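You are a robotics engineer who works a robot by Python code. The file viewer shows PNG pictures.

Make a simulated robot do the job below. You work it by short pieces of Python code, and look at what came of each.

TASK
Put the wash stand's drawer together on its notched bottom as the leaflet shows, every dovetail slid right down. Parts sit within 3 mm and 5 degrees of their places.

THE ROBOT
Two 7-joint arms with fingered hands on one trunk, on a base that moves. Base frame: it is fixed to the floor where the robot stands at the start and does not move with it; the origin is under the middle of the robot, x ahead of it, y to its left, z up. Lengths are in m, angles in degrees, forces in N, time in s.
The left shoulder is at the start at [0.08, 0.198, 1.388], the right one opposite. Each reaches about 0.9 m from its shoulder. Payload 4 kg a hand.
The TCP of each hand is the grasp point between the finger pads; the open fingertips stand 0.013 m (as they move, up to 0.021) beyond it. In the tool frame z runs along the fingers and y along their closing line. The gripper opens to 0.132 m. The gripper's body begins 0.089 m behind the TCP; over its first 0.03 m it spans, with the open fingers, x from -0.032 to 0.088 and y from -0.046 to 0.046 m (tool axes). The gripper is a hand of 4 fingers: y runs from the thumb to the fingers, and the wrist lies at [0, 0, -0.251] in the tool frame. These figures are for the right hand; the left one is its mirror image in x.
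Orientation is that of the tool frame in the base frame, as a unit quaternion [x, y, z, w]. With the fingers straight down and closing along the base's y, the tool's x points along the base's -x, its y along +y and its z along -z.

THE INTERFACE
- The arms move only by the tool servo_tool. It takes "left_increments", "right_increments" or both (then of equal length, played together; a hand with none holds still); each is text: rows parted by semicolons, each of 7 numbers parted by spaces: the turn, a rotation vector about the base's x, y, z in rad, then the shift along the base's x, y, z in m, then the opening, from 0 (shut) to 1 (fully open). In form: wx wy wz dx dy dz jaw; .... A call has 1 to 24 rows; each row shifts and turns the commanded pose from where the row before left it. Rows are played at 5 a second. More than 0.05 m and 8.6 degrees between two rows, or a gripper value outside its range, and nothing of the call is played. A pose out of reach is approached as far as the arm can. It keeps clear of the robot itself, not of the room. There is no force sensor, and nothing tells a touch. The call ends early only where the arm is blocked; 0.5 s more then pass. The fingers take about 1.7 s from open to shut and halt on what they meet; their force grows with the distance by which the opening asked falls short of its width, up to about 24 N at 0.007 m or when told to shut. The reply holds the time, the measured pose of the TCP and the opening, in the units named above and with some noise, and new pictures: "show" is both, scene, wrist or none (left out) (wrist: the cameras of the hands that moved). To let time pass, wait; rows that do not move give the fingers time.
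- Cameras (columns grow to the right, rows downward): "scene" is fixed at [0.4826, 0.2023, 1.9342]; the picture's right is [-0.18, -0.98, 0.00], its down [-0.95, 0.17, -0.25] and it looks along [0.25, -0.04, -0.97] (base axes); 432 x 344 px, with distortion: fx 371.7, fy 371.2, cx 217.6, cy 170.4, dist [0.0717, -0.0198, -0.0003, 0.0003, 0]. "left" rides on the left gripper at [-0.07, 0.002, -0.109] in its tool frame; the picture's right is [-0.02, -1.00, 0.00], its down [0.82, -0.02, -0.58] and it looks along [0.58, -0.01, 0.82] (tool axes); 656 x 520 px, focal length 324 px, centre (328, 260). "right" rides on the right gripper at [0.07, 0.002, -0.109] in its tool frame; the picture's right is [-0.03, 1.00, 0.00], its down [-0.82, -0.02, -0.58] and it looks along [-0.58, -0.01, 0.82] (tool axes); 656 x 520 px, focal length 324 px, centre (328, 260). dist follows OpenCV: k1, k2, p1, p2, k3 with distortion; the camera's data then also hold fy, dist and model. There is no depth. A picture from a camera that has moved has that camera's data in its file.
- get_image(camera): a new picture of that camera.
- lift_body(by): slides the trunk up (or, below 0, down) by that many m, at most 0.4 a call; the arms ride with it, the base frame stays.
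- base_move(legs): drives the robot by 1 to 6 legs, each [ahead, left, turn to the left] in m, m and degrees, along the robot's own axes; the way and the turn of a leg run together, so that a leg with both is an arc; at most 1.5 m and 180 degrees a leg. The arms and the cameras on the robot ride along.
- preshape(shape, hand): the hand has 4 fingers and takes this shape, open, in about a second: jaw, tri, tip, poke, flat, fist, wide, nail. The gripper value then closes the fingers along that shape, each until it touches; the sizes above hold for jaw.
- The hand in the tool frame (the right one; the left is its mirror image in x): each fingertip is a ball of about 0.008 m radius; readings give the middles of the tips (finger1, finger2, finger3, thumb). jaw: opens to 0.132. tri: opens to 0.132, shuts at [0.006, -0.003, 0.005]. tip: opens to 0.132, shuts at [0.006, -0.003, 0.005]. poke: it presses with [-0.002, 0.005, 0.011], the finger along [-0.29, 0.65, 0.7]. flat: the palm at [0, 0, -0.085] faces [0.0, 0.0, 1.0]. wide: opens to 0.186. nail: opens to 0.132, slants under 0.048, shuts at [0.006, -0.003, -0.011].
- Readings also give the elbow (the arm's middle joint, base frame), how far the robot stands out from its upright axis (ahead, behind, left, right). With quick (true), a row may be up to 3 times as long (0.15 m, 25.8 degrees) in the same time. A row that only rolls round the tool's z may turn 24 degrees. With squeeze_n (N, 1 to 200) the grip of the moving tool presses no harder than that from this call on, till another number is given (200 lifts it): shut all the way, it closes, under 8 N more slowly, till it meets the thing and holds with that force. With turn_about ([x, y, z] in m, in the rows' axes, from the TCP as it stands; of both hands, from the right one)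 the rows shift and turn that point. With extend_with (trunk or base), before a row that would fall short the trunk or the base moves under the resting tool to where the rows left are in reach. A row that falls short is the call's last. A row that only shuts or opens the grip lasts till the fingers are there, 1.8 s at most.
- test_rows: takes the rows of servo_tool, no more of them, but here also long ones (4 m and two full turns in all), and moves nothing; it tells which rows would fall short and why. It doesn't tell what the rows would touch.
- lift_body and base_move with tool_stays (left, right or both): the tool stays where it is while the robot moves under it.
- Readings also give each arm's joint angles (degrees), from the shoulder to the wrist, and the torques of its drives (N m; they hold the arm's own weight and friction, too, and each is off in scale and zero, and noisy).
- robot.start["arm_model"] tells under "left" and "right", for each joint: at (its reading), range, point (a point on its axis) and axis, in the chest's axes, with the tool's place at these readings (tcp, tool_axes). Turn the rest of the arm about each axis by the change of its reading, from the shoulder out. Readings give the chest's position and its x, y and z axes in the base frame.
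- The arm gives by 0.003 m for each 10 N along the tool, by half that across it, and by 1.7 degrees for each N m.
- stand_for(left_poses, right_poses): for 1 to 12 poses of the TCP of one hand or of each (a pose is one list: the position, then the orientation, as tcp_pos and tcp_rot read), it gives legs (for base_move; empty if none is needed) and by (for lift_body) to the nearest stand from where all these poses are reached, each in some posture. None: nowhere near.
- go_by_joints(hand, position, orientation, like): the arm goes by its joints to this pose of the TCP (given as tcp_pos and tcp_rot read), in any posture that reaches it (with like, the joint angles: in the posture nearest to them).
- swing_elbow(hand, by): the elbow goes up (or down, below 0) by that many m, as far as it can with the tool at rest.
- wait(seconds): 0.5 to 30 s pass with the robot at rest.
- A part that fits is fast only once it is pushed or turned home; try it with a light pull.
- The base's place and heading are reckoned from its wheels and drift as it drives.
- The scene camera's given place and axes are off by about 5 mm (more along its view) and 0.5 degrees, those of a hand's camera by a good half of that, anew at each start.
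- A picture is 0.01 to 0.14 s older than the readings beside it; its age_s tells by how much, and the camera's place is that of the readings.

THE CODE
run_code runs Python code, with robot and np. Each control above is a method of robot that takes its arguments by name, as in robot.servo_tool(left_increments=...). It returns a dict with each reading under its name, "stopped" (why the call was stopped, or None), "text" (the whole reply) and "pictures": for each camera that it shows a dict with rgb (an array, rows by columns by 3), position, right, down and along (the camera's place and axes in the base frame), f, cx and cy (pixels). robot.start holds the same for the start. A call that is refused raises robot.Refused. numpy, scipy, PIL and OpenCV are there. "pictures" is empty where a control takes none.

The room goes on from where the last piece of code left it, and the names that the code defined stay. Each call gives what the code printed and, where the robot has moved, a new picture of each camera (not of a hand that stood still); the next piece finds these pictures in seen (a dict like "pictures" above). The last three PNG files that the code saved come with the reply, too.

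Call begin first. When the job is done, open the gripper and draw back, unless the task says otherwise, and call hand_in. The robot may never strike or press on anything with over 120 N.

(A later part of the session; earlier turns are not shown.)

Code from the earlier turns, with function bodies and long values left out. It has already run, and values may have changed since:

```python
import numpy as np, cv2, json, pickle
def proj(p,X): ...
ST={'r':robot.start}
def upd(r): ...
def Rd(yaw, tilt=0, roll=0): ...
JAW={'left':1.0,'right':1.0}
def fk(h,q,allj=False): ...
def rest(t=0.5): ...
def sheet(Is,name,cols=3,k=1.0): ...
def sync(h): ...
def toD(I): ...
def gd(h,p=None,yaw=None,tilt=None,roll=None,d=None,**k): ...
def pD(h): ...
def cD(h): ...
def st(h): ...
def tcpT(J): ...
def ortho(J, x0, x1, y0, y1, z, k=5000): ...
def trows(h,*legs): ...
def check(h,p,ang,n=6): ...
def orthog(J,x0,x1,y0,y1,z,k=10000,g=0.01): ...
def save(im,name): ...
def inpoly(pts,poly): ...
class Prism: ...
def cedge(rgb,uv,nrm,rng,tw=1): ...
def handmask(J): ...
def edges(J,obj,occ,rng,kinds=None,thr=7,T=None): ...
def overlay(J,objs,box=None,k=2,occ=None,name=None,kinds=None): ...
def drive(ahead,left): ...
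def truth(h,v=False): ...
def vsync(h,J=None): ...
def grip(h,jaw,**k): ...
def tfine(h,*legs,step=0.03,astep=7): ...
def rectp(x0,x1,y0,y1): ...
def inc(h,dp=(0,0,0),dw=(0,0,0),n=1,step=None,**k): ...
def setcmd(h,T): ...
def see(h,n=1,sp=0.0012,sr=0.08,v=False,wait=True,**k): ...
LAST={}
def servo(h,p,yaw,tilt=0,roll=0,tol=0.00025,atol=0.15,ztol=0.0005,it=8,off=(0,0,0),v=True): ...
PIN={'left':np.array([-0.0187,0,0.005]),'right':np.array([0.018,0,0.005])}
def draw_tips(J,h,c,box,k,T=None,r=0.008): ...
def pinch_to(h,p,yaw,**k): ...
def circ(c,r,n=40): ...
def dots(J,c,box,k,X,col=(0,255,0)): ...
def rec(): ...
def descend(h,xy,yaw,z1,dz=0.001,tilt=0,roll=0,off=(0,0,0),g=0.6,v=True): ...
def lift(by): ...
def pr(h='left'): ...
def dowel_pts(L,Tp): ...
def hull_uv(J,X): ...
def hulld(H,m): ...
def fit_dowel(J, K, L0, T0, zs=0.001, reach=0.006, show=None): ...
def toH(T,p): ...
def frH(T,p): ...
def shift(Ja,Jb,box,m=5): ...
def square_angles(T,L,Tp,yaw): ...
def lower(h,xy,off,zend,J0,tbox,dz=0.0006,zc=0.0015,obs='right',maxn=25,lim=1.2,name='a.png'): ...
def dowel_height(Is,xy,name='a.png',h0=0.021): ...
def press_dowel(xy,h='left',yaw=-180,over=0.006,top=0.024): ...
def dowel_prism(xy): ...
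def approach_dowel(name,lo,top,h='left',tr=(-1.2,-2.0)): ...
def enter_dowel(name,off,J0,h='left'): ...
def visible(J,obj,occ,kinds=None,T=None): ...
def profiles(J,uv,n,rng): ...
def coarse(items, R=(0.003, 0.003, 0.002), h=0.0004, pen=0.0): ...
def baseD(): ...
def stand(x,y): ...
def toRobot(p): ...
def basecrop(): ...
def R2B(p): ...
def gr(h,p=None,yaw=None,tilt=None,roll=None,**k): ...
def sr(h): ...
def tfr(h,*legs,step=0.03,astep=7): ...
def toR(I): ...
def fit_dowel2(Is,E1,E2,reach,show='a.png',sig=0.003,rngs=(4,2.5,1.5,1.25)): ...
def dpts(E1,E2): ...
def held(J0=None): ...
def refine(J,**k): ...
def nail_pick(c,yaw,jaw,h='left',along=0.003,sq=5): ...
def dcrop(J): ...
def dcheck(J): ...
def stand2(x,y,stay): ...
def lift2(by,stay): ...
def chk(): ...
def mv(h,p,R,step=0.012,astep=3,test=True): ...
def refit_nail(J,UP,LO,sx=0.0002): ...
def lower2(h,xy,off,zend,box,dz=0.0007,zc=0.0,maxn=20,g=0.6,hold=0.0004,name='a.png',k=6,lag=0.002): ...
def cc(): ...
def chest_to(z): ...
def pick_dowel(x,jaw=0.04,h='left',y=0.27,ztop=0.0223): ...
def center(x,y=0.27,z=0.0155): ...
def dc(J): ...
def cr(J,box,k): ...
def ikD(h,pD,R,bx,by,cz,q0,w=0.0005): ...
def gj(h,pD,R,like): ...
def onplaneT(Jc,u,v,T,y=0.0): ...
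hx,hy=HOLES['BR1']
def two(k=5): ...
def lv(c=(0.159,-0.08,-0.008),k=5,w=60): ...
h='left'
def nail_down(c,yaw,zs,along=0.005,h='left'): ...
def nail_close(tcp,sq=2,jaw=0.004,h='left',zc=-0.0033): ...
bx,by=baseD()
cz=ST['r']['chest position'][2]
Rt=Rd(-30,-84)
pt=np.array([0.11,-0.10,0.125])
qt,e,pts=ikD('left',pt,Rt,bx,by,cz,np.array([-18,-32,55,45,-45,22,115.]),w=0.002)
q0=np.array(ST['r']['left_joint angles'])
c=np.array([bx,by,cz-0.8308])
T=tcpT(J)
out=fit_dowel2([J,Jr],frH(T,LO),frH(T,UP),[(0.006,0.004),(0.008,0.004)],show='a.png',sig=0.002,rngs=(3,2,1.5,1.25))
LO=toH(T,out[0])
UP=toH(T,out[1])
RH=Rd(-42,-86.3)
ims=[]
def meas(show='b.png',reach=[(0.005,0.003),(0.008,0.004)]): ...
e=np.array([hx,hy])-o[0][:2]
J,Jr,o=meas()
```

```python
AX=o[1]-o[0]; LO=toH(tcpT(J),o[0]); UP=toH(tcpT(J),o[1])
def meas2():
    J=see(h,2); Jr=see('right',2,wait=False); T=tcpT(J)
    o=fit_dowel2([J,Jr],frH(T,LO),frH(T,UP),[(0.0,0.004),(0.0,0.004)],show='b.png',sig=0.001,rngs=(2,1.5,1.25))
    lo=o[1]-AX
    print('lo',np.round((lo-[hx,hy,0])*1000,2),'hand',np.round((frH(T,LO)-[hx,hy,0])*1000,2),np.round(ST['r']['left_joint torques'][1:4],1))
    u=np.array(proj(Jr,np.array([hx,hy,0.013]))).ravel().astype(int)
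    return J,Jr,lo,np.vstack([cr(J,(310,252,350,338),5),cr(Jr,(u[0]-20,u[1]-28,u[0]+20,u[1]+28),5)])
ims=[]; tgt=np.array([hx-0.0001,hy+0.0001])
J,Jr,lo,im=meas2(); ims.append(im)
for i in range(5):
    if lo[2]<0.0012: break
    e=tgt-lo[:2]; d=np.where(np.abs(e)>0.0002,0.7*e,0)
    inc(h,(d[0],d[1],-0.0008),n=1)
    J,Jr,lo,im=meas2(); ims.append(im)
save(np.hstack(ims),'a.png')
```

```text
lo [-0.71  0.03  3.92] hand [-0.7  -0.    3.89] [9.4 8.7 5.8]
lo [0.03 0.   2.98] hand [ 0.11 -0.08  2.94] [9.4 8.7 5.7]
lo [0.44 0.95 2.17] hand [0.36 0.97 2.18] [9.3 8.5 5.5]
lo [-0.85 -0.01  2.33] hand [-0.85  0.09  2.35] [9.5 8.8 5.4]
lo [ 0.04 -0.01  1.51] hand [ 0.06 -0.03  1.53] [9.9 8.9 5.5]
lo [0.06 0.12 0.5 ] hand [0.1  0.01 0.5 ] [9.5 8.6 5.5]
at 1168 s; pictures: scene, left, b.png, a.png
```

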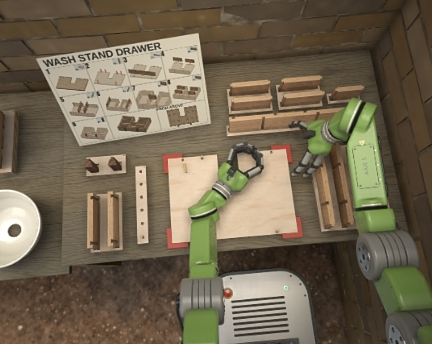

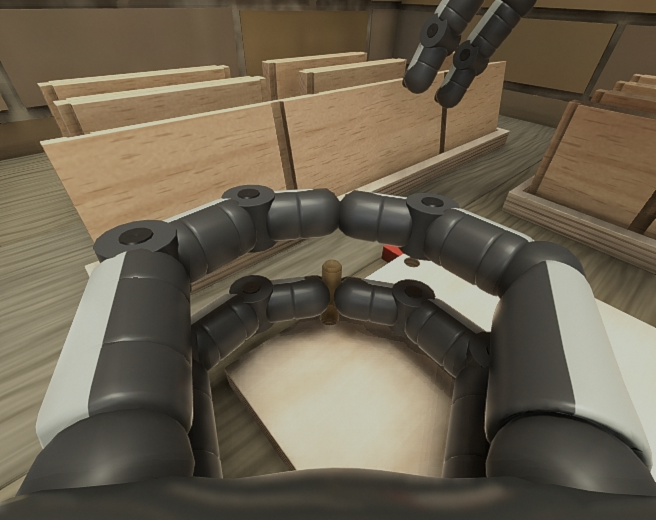

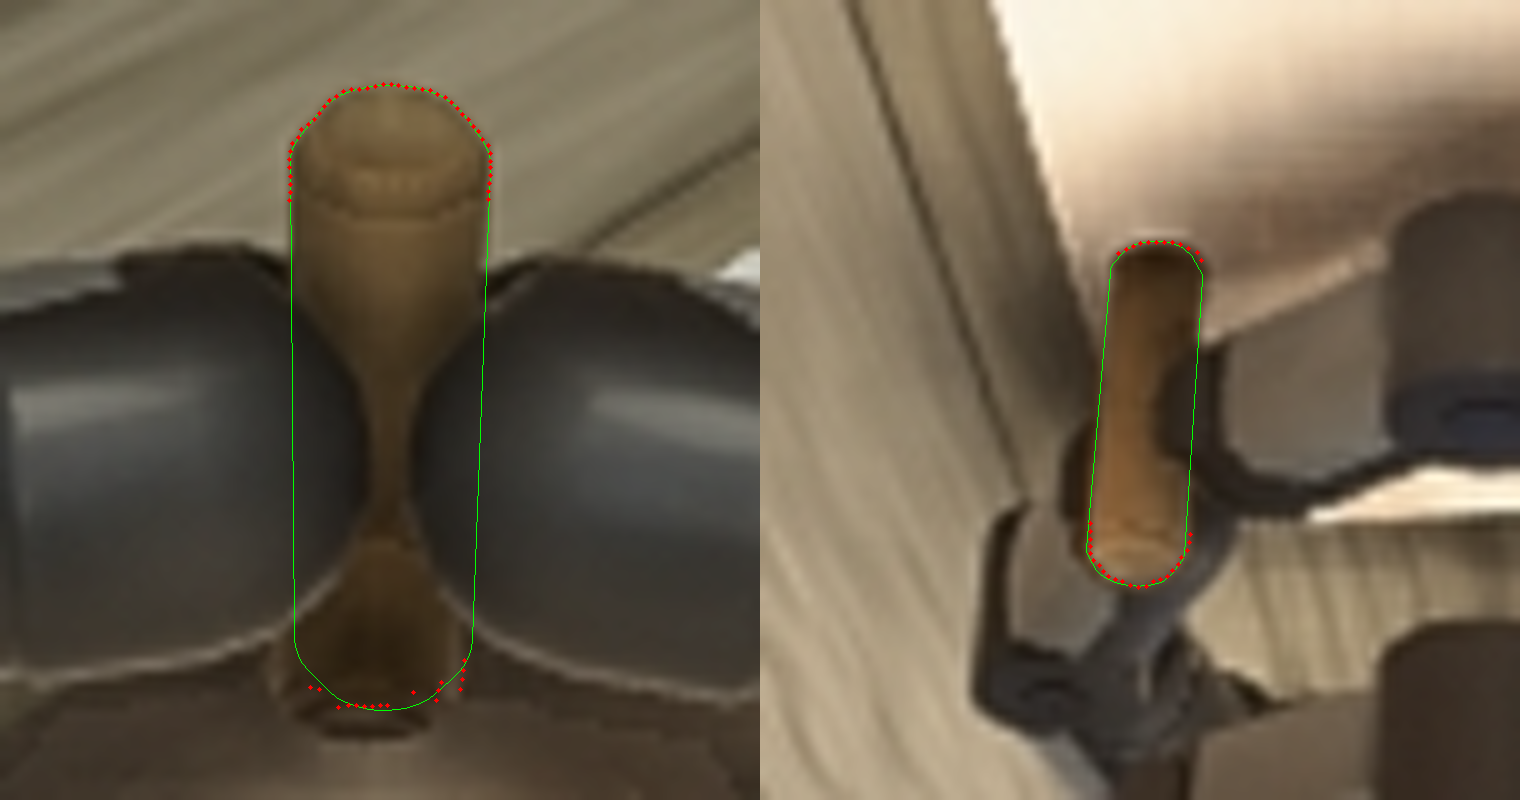

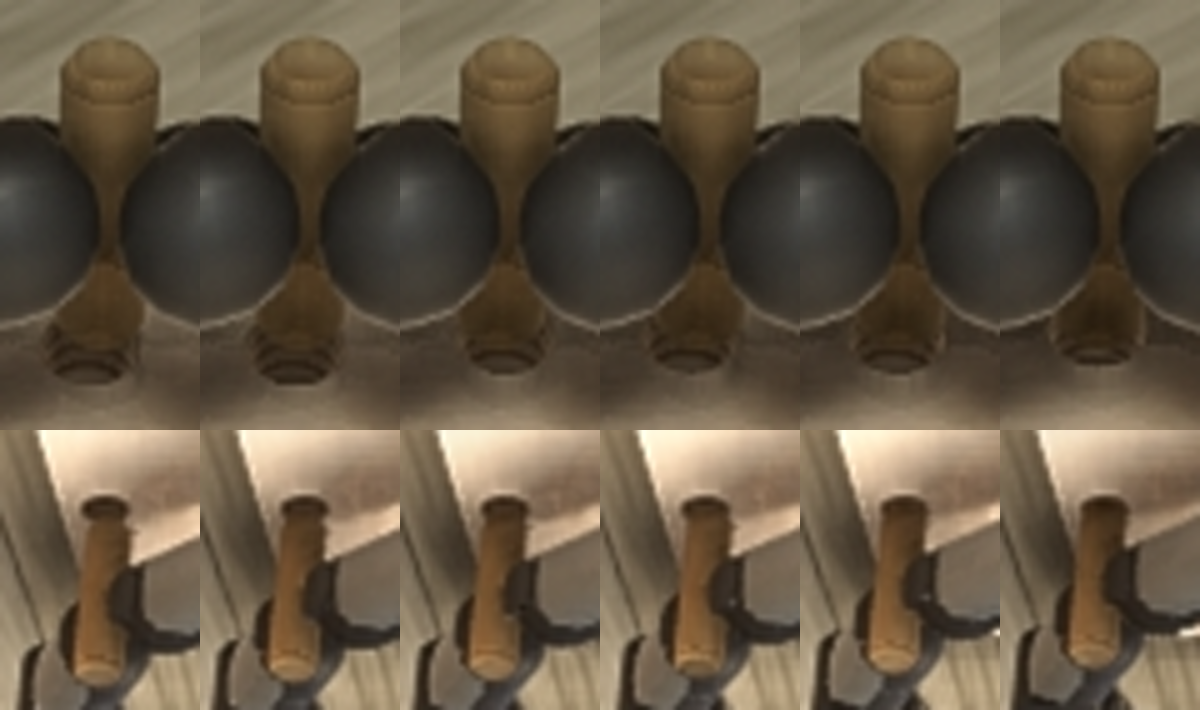

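```python
ims=[im]
for i in range(3):
    e=tgt-lo[:2]
    if i>0 and (np.abs(e).max()>0.00055 or lo[2]<-0.0012): break
    inc(h,(0,0,-0.0008),n=1)
    J,Jr,lo,im=meas2(); ims.append(im)
save(np.hstack(ims),'a.png')
```

```text
lo [ 0.25 -0.1  -0.25] hand [ 0.1   0.06 -0.2 ] [9.1 7.9 5.1]
lo [ 0.32 -0.1  -0.44] hand [ 0.12  0.1  -0.98] [9.2 8.3 5.2]
lo [ 0.3  -0.1  -0.45] hand [ 0.11  0.1  -0.98] [9.2 8.4 5.3]
at 1171 s; pictures: scene, b.png, a.png
```

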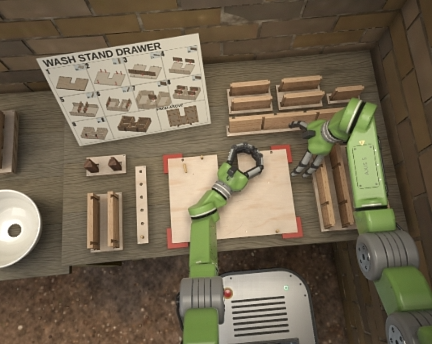

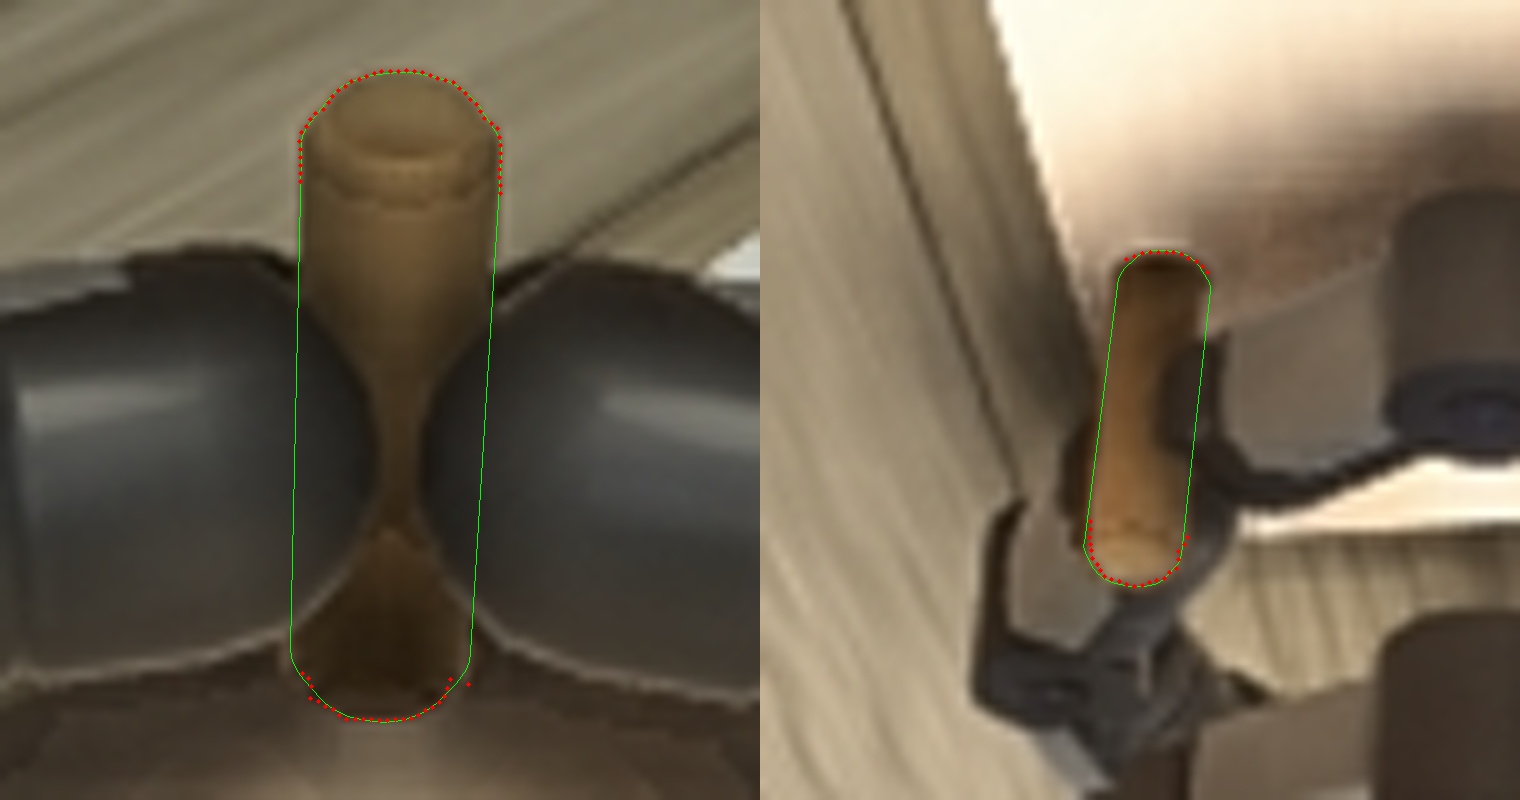

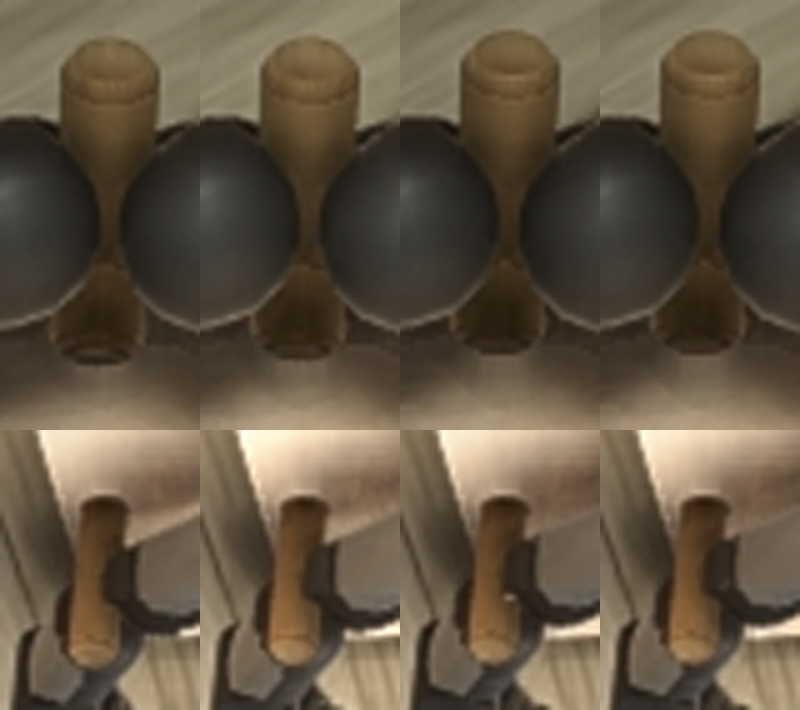

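```python
LO=toH(tcpT(J),lo); UP=toH(tcpT(J),lo+AX)
ims=[im]
for i in range(2):
    inc(h,(-0.0004,0.00025,0),n=1)
    J,Jr,lo,im=meas2(); ims.append(im)
    if lo[0]-hx<-0.0001: break
save(np.hstack(ims),'a.png')
```

```text
lo [ 0.48 -0.43 -0.54] hand [ 0.17 -0.02 -0.87] [8.8 8.  5.1]
lo [-0.9   0.18 -0.56] hand [-0.53  0.03 -1.3 ] [9.7 8.5 5.2]
at 1173 s; pictures: scene, b.png, a.png
```

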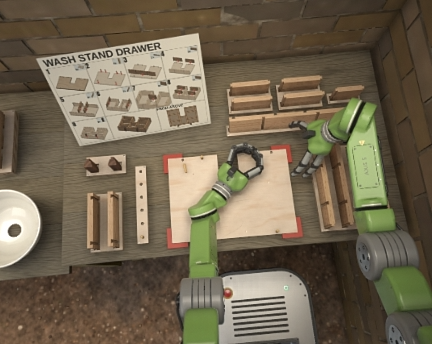

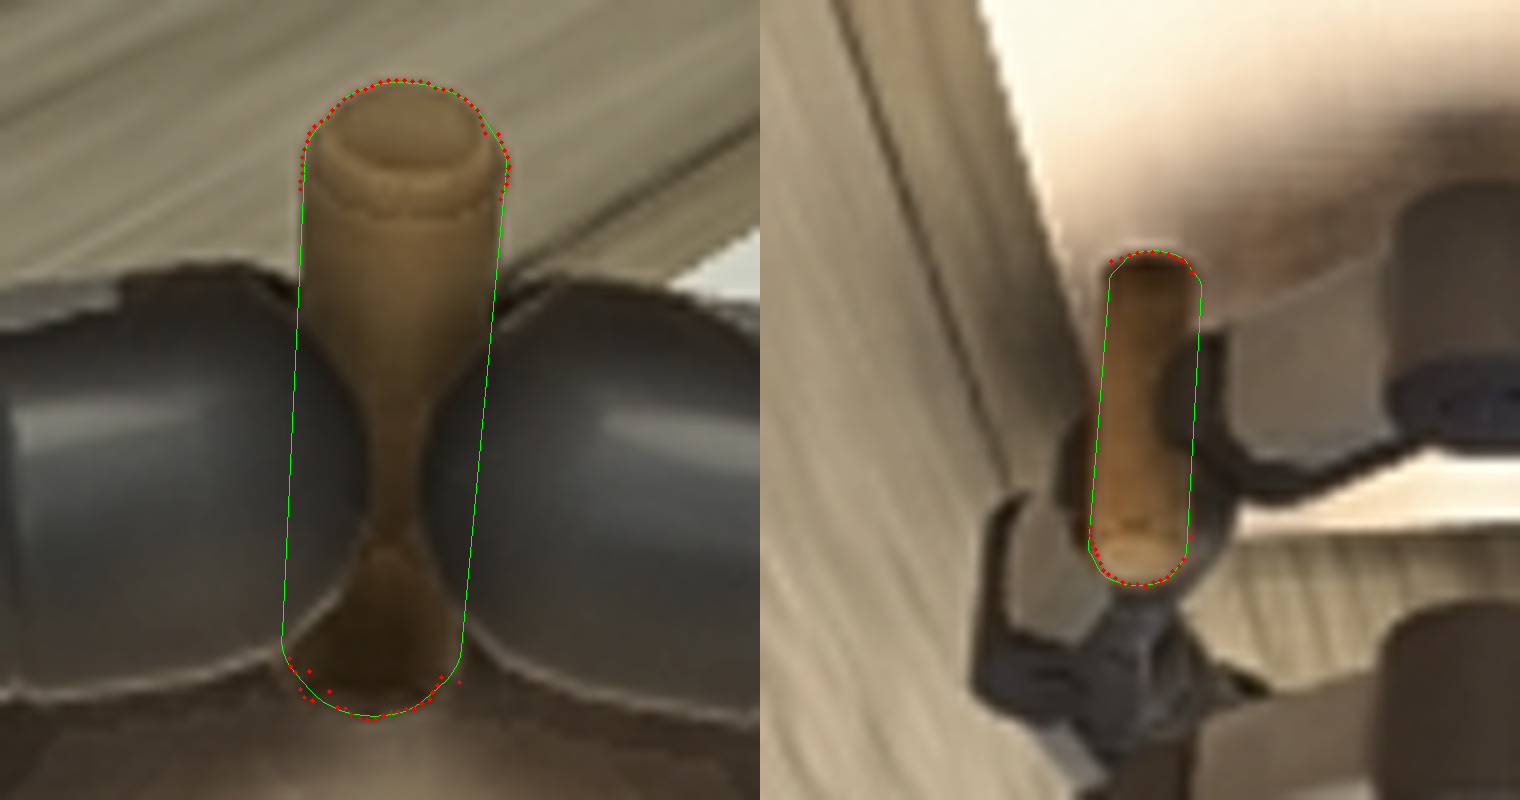

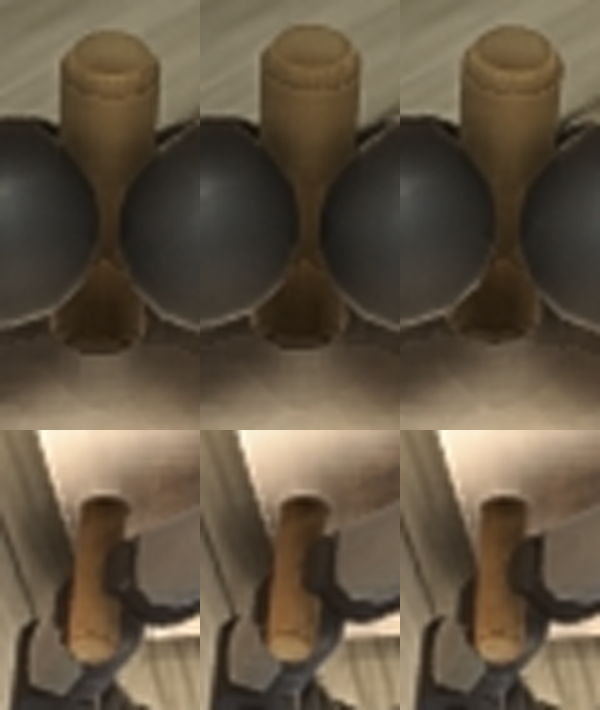

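```python
def meas3():
    global LO,UP
    J=see(h,2); Jr=see('right',2,wait=False); T=tcpT(J)
    o=fit_dowel2([J,Jr],frH(T,LO),frH(T,UP),[(0.0,0.005),(0.0,0.005)],show='b.png',sig=0.001,rngs=(2.5,1.5,1.25))
    UP=toH(T,o[1])
    print('top',np.round((o[1]-[hx,hy,0])*1000,2),'pinch',np.round((frH(T,(0.018,0,-0.0036))-[hx,hy,0])*1000,2),'UP',np.round(UP*1000,2),np.round(ST['r']['left_joint torques'][1:4],1))
    u=np.array(proj(Jr,np.array([hx,hy,0.013]))).ravel().astype(int)
    return J,Jr,o[1],np.vstack([cr(J,(310,252,350,338),5),cr(Jr,(u[0]-20,u[1]-28,u[0]+20,u[1]+28),5)])
J,Jr,top,im=meas3(); ims=[im]
for i in range(3):
    e=np.array([hx,hy])-top[:2]
    if np.abs(e).max()<0.0005 or top[2]<0.0272: break
    d=np.clip(0.5*e,-0.0005,0.0005)
    inc(h,(d[0],d[1],0),n=1)
    J,Jr,top,im=meas3(); ims.append(im)
save(np.hstack(ims),'a.png')
```

```text
top [ 0.8  -1.35 28.14] pinch [ 0.55 -0.84 16.21] UP [ 6.06 -0.21 -3.93] [9.5 8.4 5.2]
top [ 0.61 -0.44 28.12] pinch [ 0.37 -0.14 15.85] UP [ 5.73 -0.05 -4.08] [8.7 8.3 5.4]
top [-1.03  0.04 28.13] pinch [-0.51  0.03 15.66] UP [ 5.59 -0.34 -4.88] [9.8 8.2 5.4]
top [ 0.68 -0.3  28.29] pinch [ 0.52 -0.13 15.87] UP [ 5.6  -0.02 -4.26] [9.4 8.2 6. ]
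at 1177 s; pictures: scene, b.png, a.png
```

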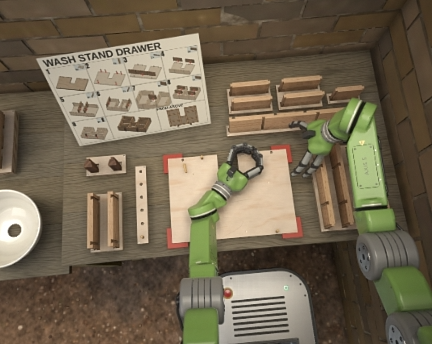

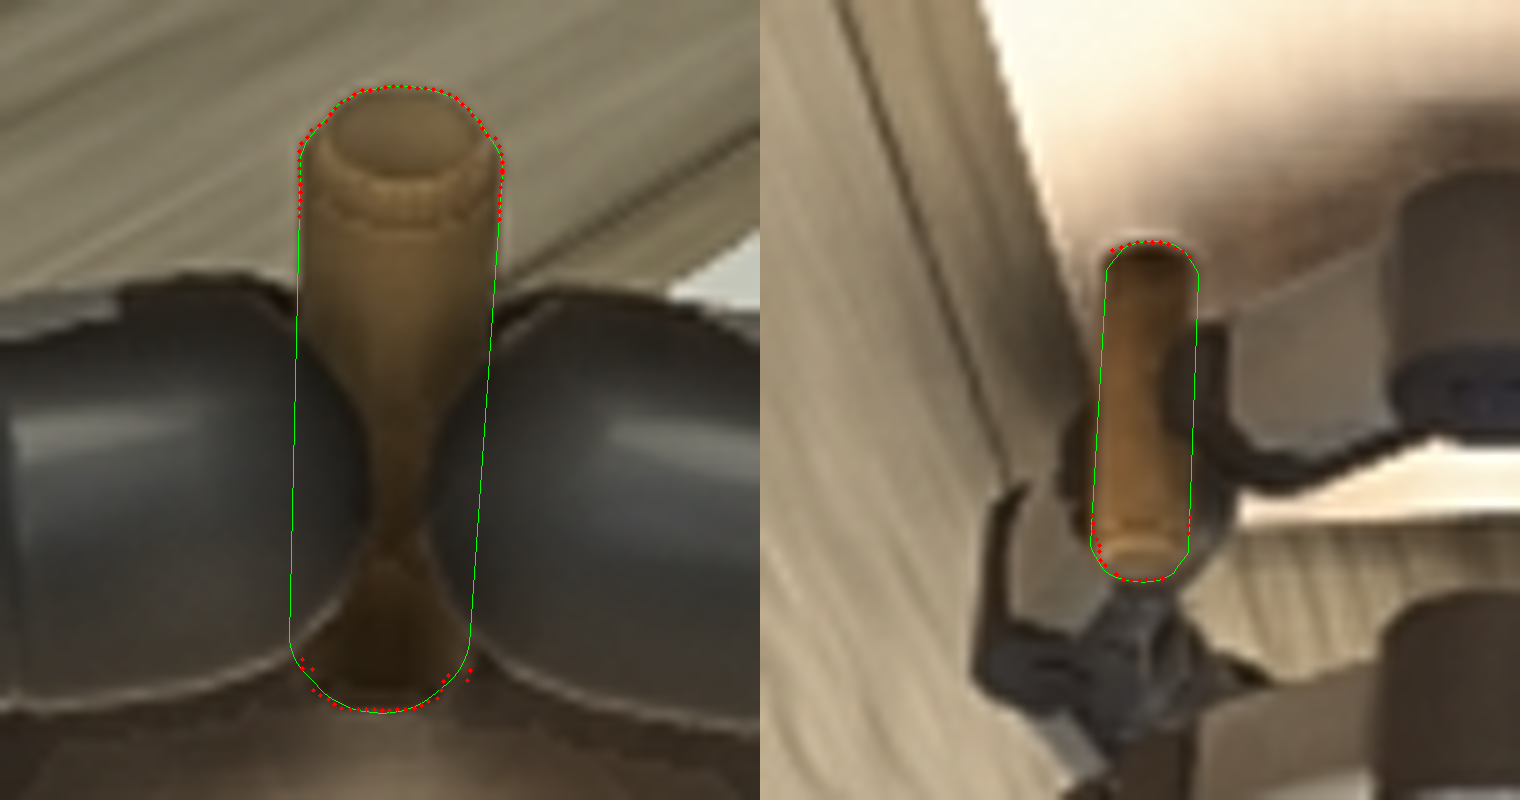

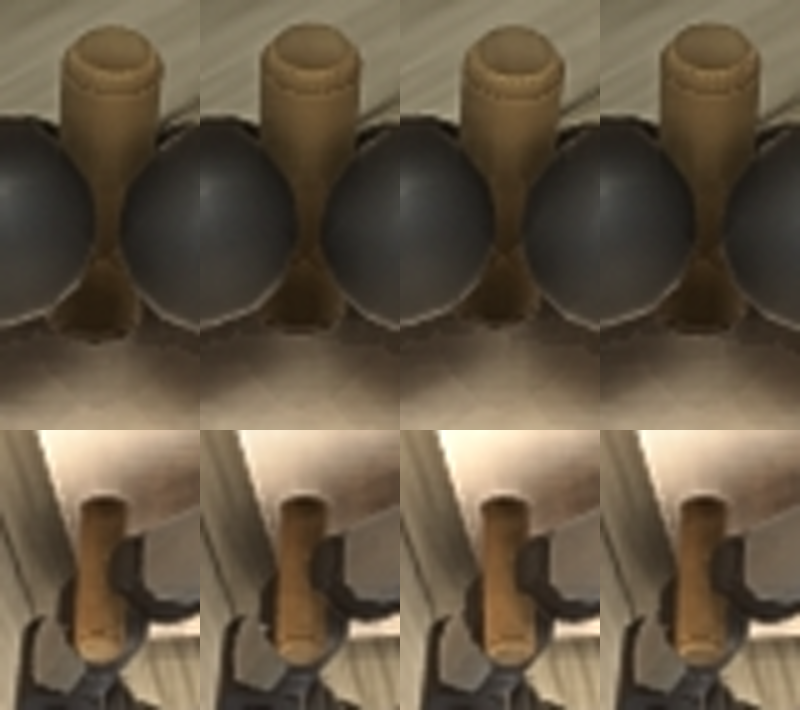

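```python
ims=[im]
for i in range(2):
    inc(h,(0,0,-0.0008),n=1)
    J,Jr,top,im=meas3(); ims.append(im)
save(np.hstack(ims),'a.png')
```

```text
top [ 0.88 -1.82 27.96] pinch [ 0.47 -0.91 15.24] UP [ 5.25 -0.38 -3.57] [9.1 7.7 5.1]
top [ 1.01 -1.9  27.9 ] pinch [ 0.54 -0.87 14.59] UP [ 4.65 -0.44 -3.49] [9.  7.8 5. ]
at 1179 s; pictures: scene, b.png, a.png
```

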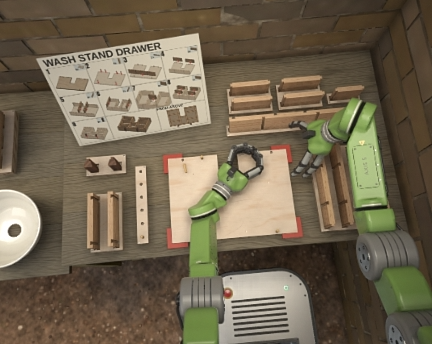

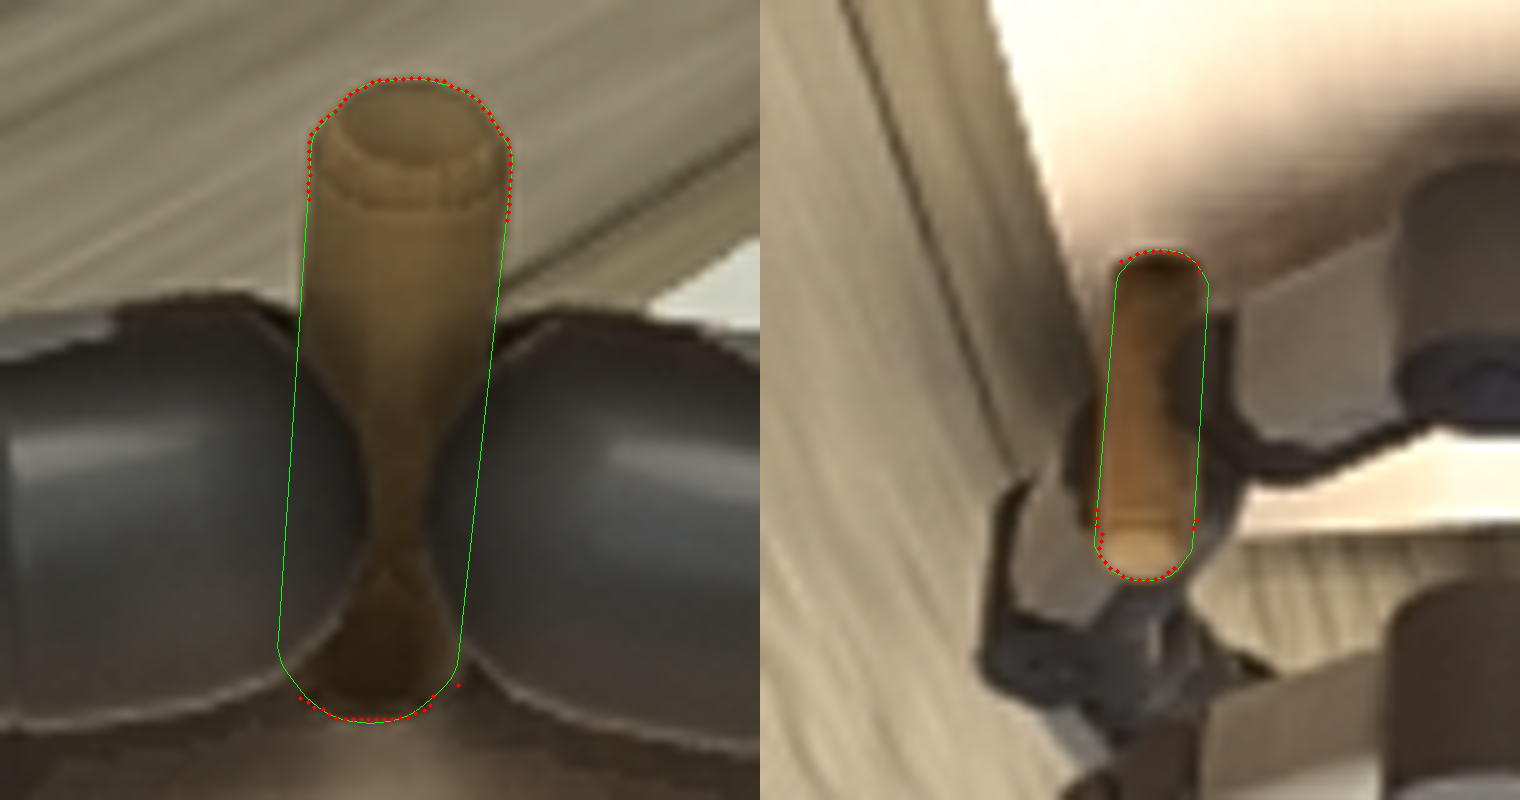

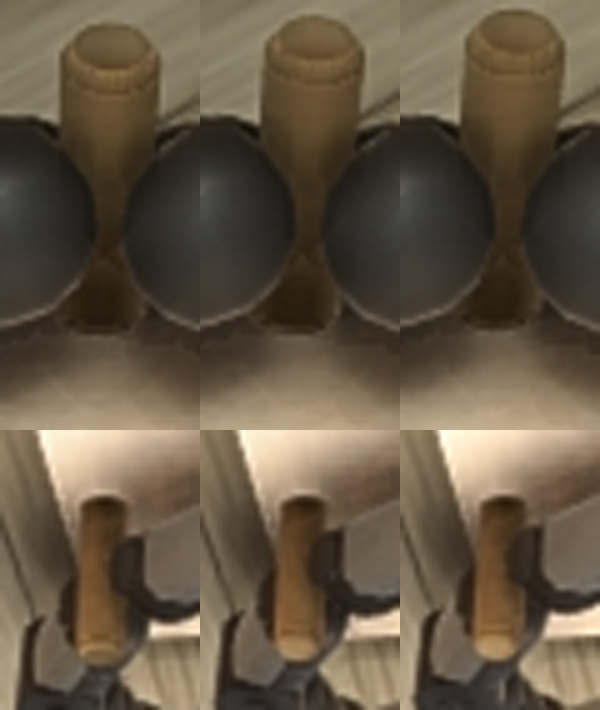

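```python
ims=[im]
for i in range(5):
    e=np.array([hx,hy])-top[:2]
    if np.linalg.norm(e)<0.0009: break
    d=np.clip(0.35*e,-0.0005,0.0005)
    inc(h,(d[0],d[1],0.0001),n=1)
    J,Jr,top,im=meas3(); ims.append(im)
if np.linalg.norm(np.array([hx,hy])-top[:2])<0.0012:
    grip(h,0.06,squeeze_n=1.5); J,Jr,top,im=meas3(); ims.append(im)
    grip(h,0.2); J,Jr,top,im=meas3(); ims.append(im)
save(np.hstack(ims),'a.png')
```

```text
top [ 1.12 -1.87 27.9 ] pinch [ 0.63 -0.86 14.54] UP [ 4.6  -0.41 -3.5 ] [8.9 7.8 5.4]
top [-0.17 -0.02 27.96] pinch [-0.43  0.26 14.43] UP [ 4.48 -0.03 -4.16] [9.3 8.9 5.9]
top [-0.32 -0.27 28.05] pinch [-0.4   0.18 14.67] UP [ 4.63 -0.27 -4.17] [9.2 8.5 5.5]
top [-0.41 -0.32 28.05] pinch [-0.45  0.18 14.64] UP [ 4.59 -0.33 -4.17] [9.3 8.1 5.4]
at 1184 s; pictures: scene, left, b.png, a.png
```

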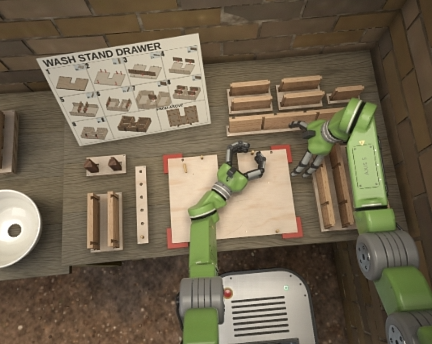

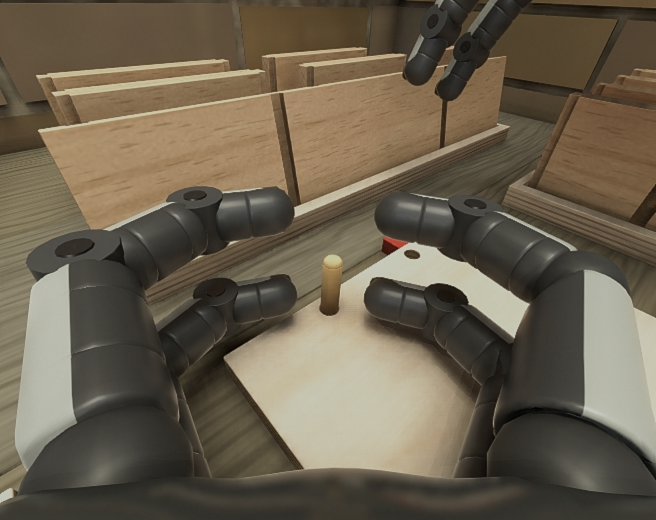

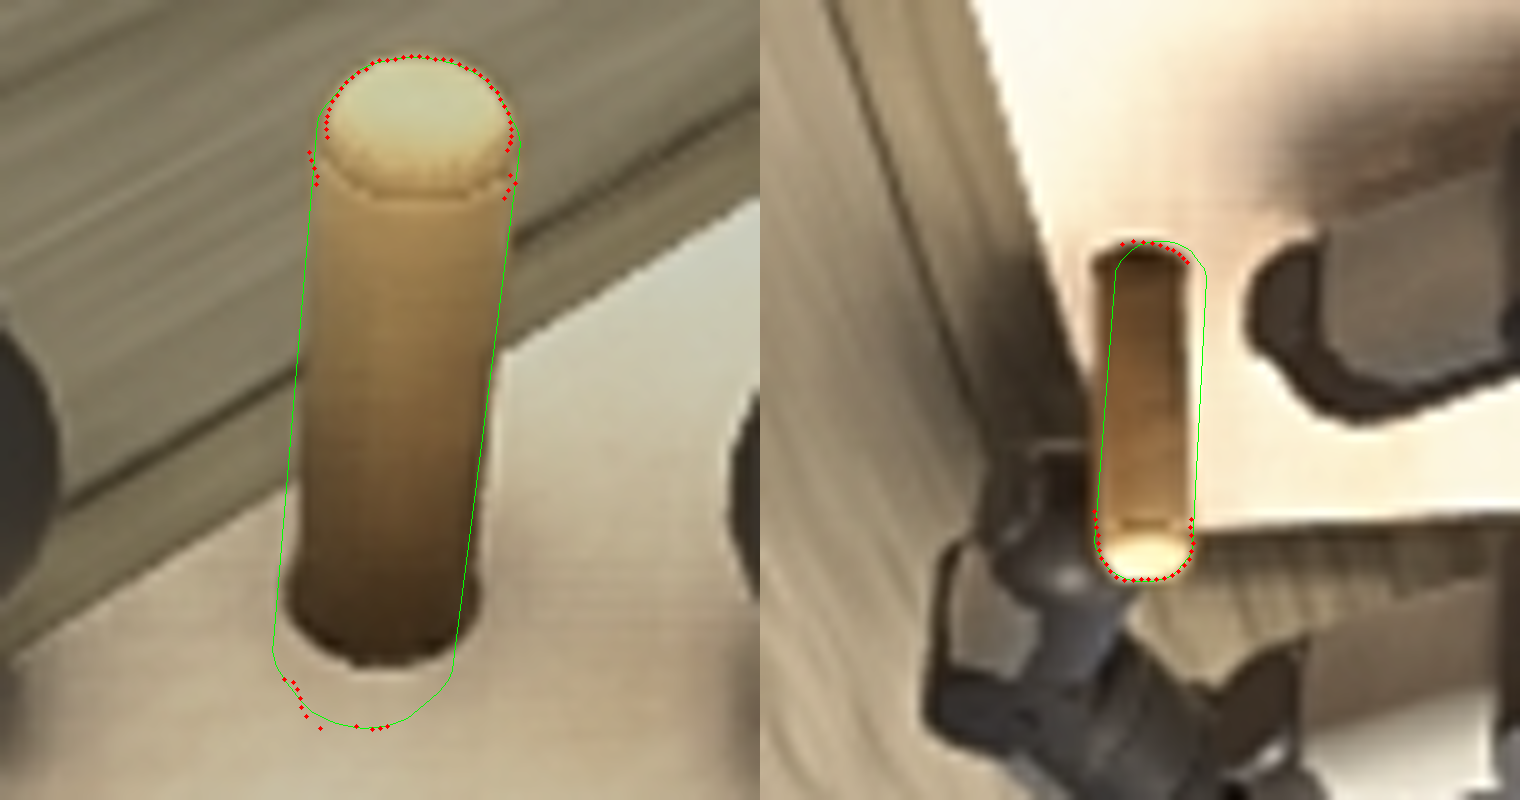

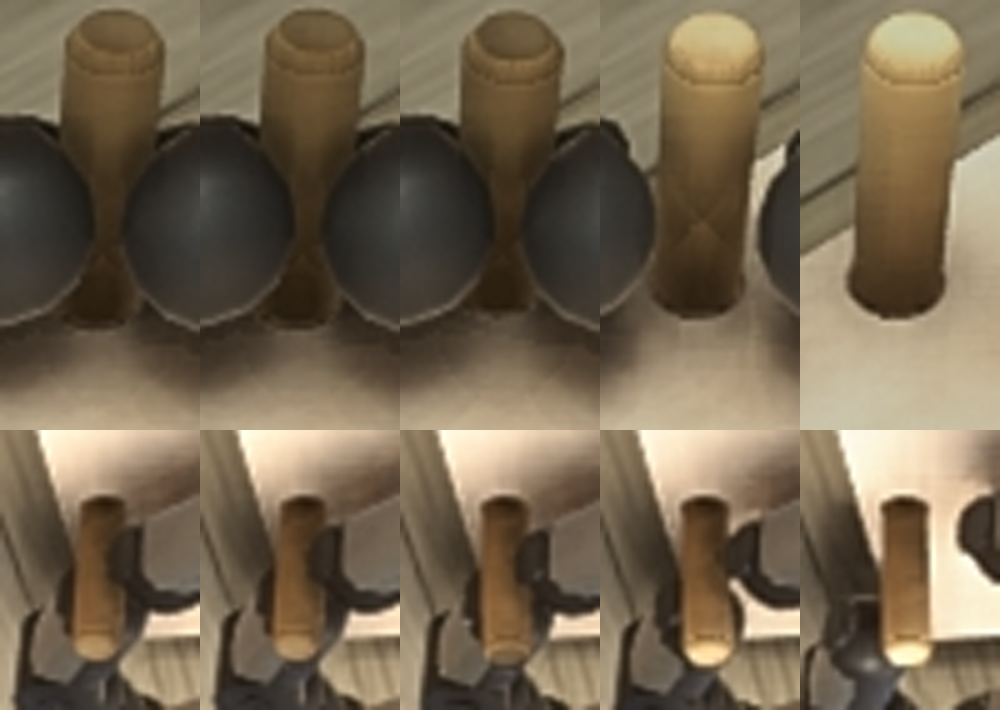

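```python
grip(h,0.3)
inc(h,(0,0,0.03),step=0.005); inc(h,(0,0,0.075),step=0.012)
mv(h,np.array([0.09,-0.04,0.15]),Rd(-25,-84),step=0.015,astep=3); st(h)
Rt=Rd(-20,0); pt=np.array([-0.02,0.06,0.135])
qt,e,pts=ikD('left',pt,Rt,bx,by,cz,np.array([0,-30,80,55,50,-135,120.]),w=0.002); print(np.round(qt),e)
q0=np.array(ST['r']['left_joint angles']); c=np.array([bx,by,cz-0.8308])
P=np.array([fk('left',q0+(qt-q0)*s,True)[0]+c for s in np.linspace(0,1,11)]); print(np.round(P[np.argmin(P[:,2])],3),np.round(P[:,0].max(),3))
if P[:,2].min()>0.085:
    gj(h,pt,Rt,qt)
    upd(robot.preshape(shape='jaw',hand='left')); JAW['left']=1.0
    grip(h,0.2)
    gd(h,(0.03,0.03,0.12),-100,0,0,step=0.02,astep=8)
    gd(h,(0.08,-0.02,0.10),-180,0,0,step=0.02,astep=8)
    gd(h,(hx+0.0176,hy,0.065),-180,0,0,step=0.015)
    J=see(h,2,v=True,R=0.004,sp=0.002,sr=0.2); Jr=see('right',2,v=True)
    print(dowel_height([J,Jr],(hx,hy),name='a.png',h0=0.028))
```

```text
left t=1190.0 D=[ 91.1 -37.1 152.1] ang=[-21.4 -83.7   3.4] err=[1.1 2.9 2.1] w=38.4 q=[-7.9, -50.6, 75.0, 45.6, -60.0, 25.6, 133.3] el=[-0.41  0.1   0.32]
[  -6.  -33.   84.   56.   51. -135.  126.] 7.341631543305612e-07
[0.086 0.093 0.086] 0.138
  refine left (96, 102, 0.07) shift [-1.37 -0.49 -0.53] [-0.09 -0.02 -0.12] bias [-2.4 -4.5 -0.9]
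  refine right (300, 311, 0.15) shift [ 0.11 -0.24  0.28] [ 0.   -0.01 -0.01] bias [-2.1 -3.3  0.3]
[-0.73  0.09 28.14]
at 1205 s; pictures: scene, left, a.png
```

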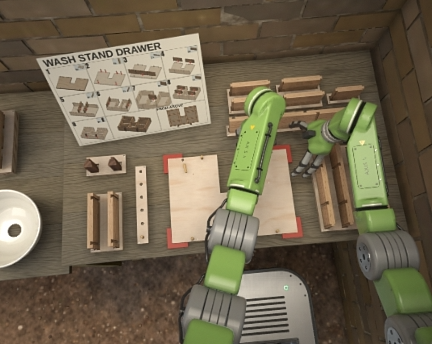

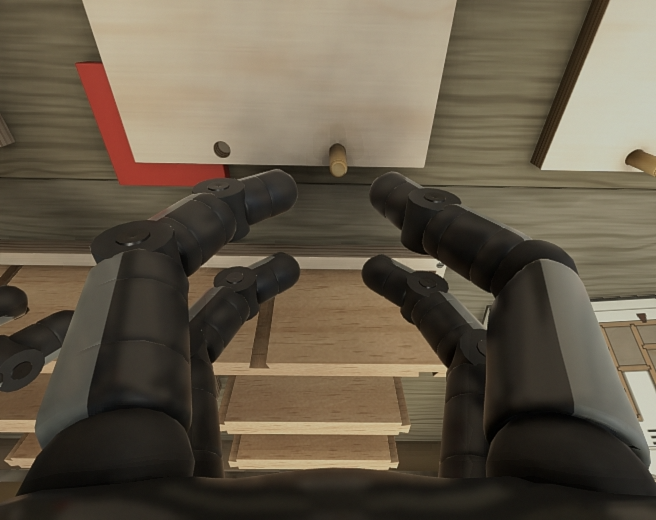

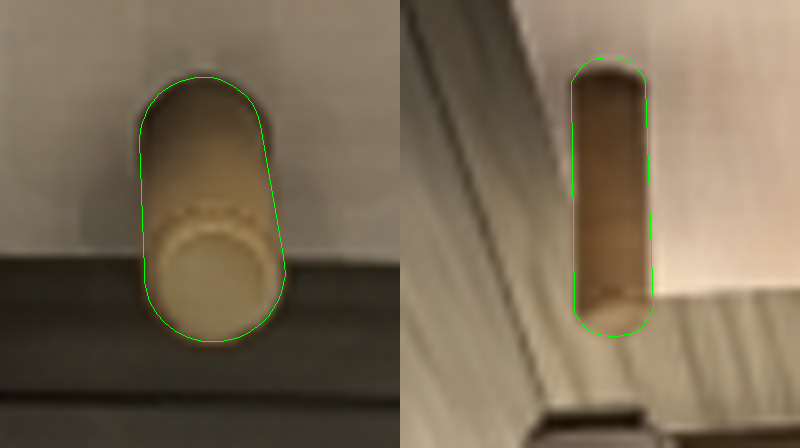

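```python
vsync(h,J)
tx,ty=hx-0.0004,hy
gd(h,(tx+0.0176,ty-0.0003,0.045),-180,0,0,step=0.008,jaw=0.16)
out=lower2(h,(tx,ty),PIN[h],0.0215,(305,145,365,220),dz=0.002)
J=LAST[h]; save(cr(J,(290,140,380,230),6),'b.png')
```

```text
[-1.22  0.06] z 39.19 cmd 39.19 (85, 90, 0.09) [16.86, 10.81, 6.92]
   [-0.57  0.12] z 37.61 cmd 37.69 (80, 86, 0.08) [17.52, 10.93, 6.73]
   [-0.61 -0.62] z 36.14 cmd 36.11 (79, 86, 0.13) [17.45, 10.99, 6.52]
   [-0.26  0.17] z 35.06 cmd 34.64 (79, 86, 0.06) [17.3, 11.06, 6.98]
   [0.05 0.05] z 33.99 cmd 33.56 (79, 85, 0.1) [17.31, 10.77, 6.76]
   [0.39 0.68] z 32.47 cmd 32.49 (76, 82, 0.08) [18.21, 10.62, 6.51]
   [-0.26  0.06] z 31.06 cmd 30.97 (76, 82, 0.12) [17.57, 10.83, 6.74]
   [ 0.01 -0.08] z 29.98 cmd 29.56 (76, 82, 0.07) [18.29, 10.3, 6.43]
   [-0.34  0.47] z 27.94 cmd 28.48 (76, 81, 0.11) [17.96, 10.61, 6.5]
   [-0.05 -0.24] z 26.37 cmd 26.44 (76, 80, 0.1) [17.83, 10.92, 6.62]
   [-0.53 -0.75] z 25.42 cmd 24.87 (71, 79, 0.05) [17.79, 10.58, 6.27]
   [ 0.13 -0.32] z 23.43 cmd 23.92 (71, 78, 0.11) [17.48, 10.93, 6.82]
   [-0.16 -0.68] z 22.04 cmd 21.93 (69, 77, 0.1) [17.41, 10.61, 6.42]
   [ 0.64 -0.12] z 20.61 cmd 20.54 (68, 75, 0.05) [17.9, 10.8, 6.73]
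at 1220 s; pictures: scene, left, b.png
```

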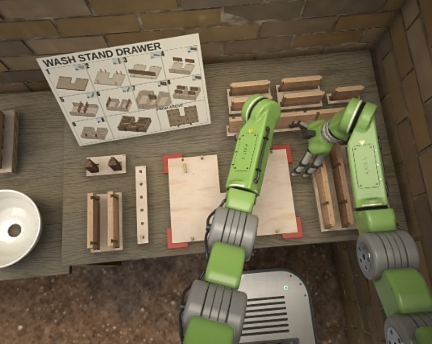

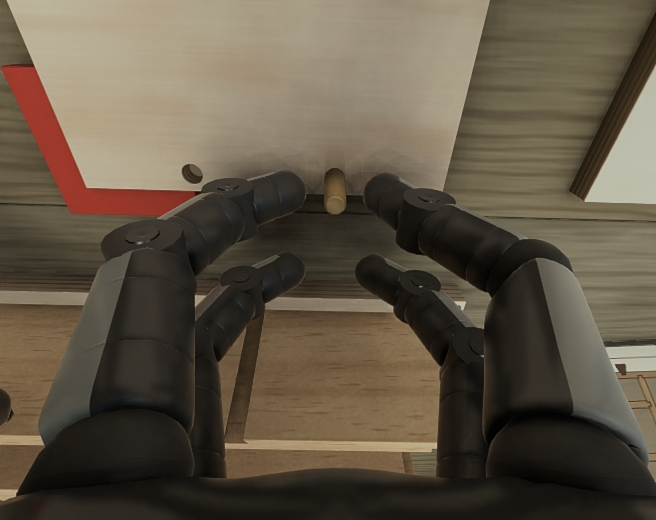

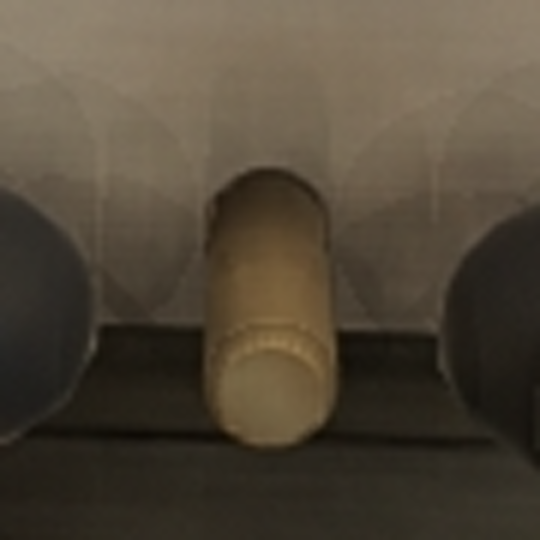

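```python
for i in range(4):
    e=np.array([tx,ty])-frH(tcpT(J),PIN[h])[:2]; print(np.round(e*1000,2))
    if abs(e[0])<0.00035 and abs(e[1])<0.0006: break
    inc(h,(0.7*e[0],0.5*e[1],-0.0001),n=1); J=see(h,2)
ims=[cr(J,(305,150,365,225),5)]
grip(h,0.04,squeeze_n=2.5); rest(0.8)
J=see(h,2); ims.append(cr(J,(305,150,365,225),5)); z0=frH(tcpT(J),PIN[h])[2]
for i in range(6):
    p=frH(tcpT(J),PIN[h]); e=np.array([hx,hy])-p[:2]
    if p[2]<z0-0.0032: break
    d=np.where(np.abs(e)>0.0004,0.5*e,0)
    inc(h,(d[0],d[1],-0.0008),n=1); J=see(h,2); ims.append(cr(J,(305,150,365,225),5))
    print(np.round((frH(tcpT(J),PIN[h])-[hx,hy,0])*1000,2),np.round(ST['r']['left_joint torques'][1:4],1))
sheet(ims,'a.png',cols=4) if False else save(np.hstack(ims),'a.png')
```

```text
[ 0.64 -0.12]
[-0.19 -0.15]
[-0.25  0.19 20.6 ] [17.7 10.4  6.5]
[-0.62 -0.43 19.45] [17.3 10.4  6.3]
[-0.19  0.06 18.88] [17.  10.2  6.1]
[ 0.12 -0.5  18.52] [16.7 10.2  6.4]
[-0.49  0.11 16.46] [17.4 10.7  6.7]
at 1229 s; pictures: scene, left
```

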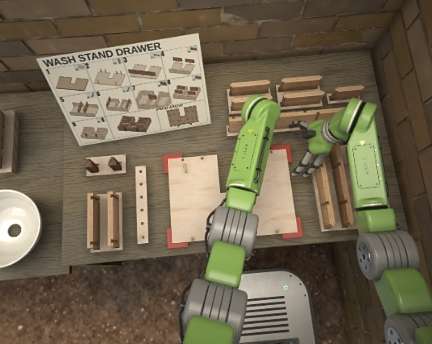

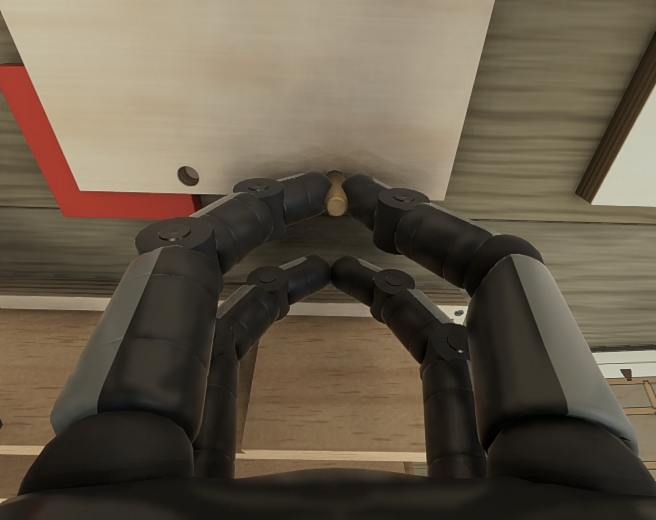

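```python
def grid(ims,name='a.png',cols=4):
    ims=list(ims)
    while len(ims)%cols: ims.append(np.zeros_like(ims[0]))
    save(np.vstack([np.hstack(ims[i:i+cols]) for i in range(0,len(ims),cols)]),name)
grid(ims); print(ST['r']['left_fingertips'])
```

```text
[[-0.0171, 0.0076, 0.0057], [0.0183, 0.0076, 0.0036], [0.0182, -0.0074, 0.0035], [-0.0175, -0.0087, 0.0047]]
at 1229 s; pictures: a.png
```

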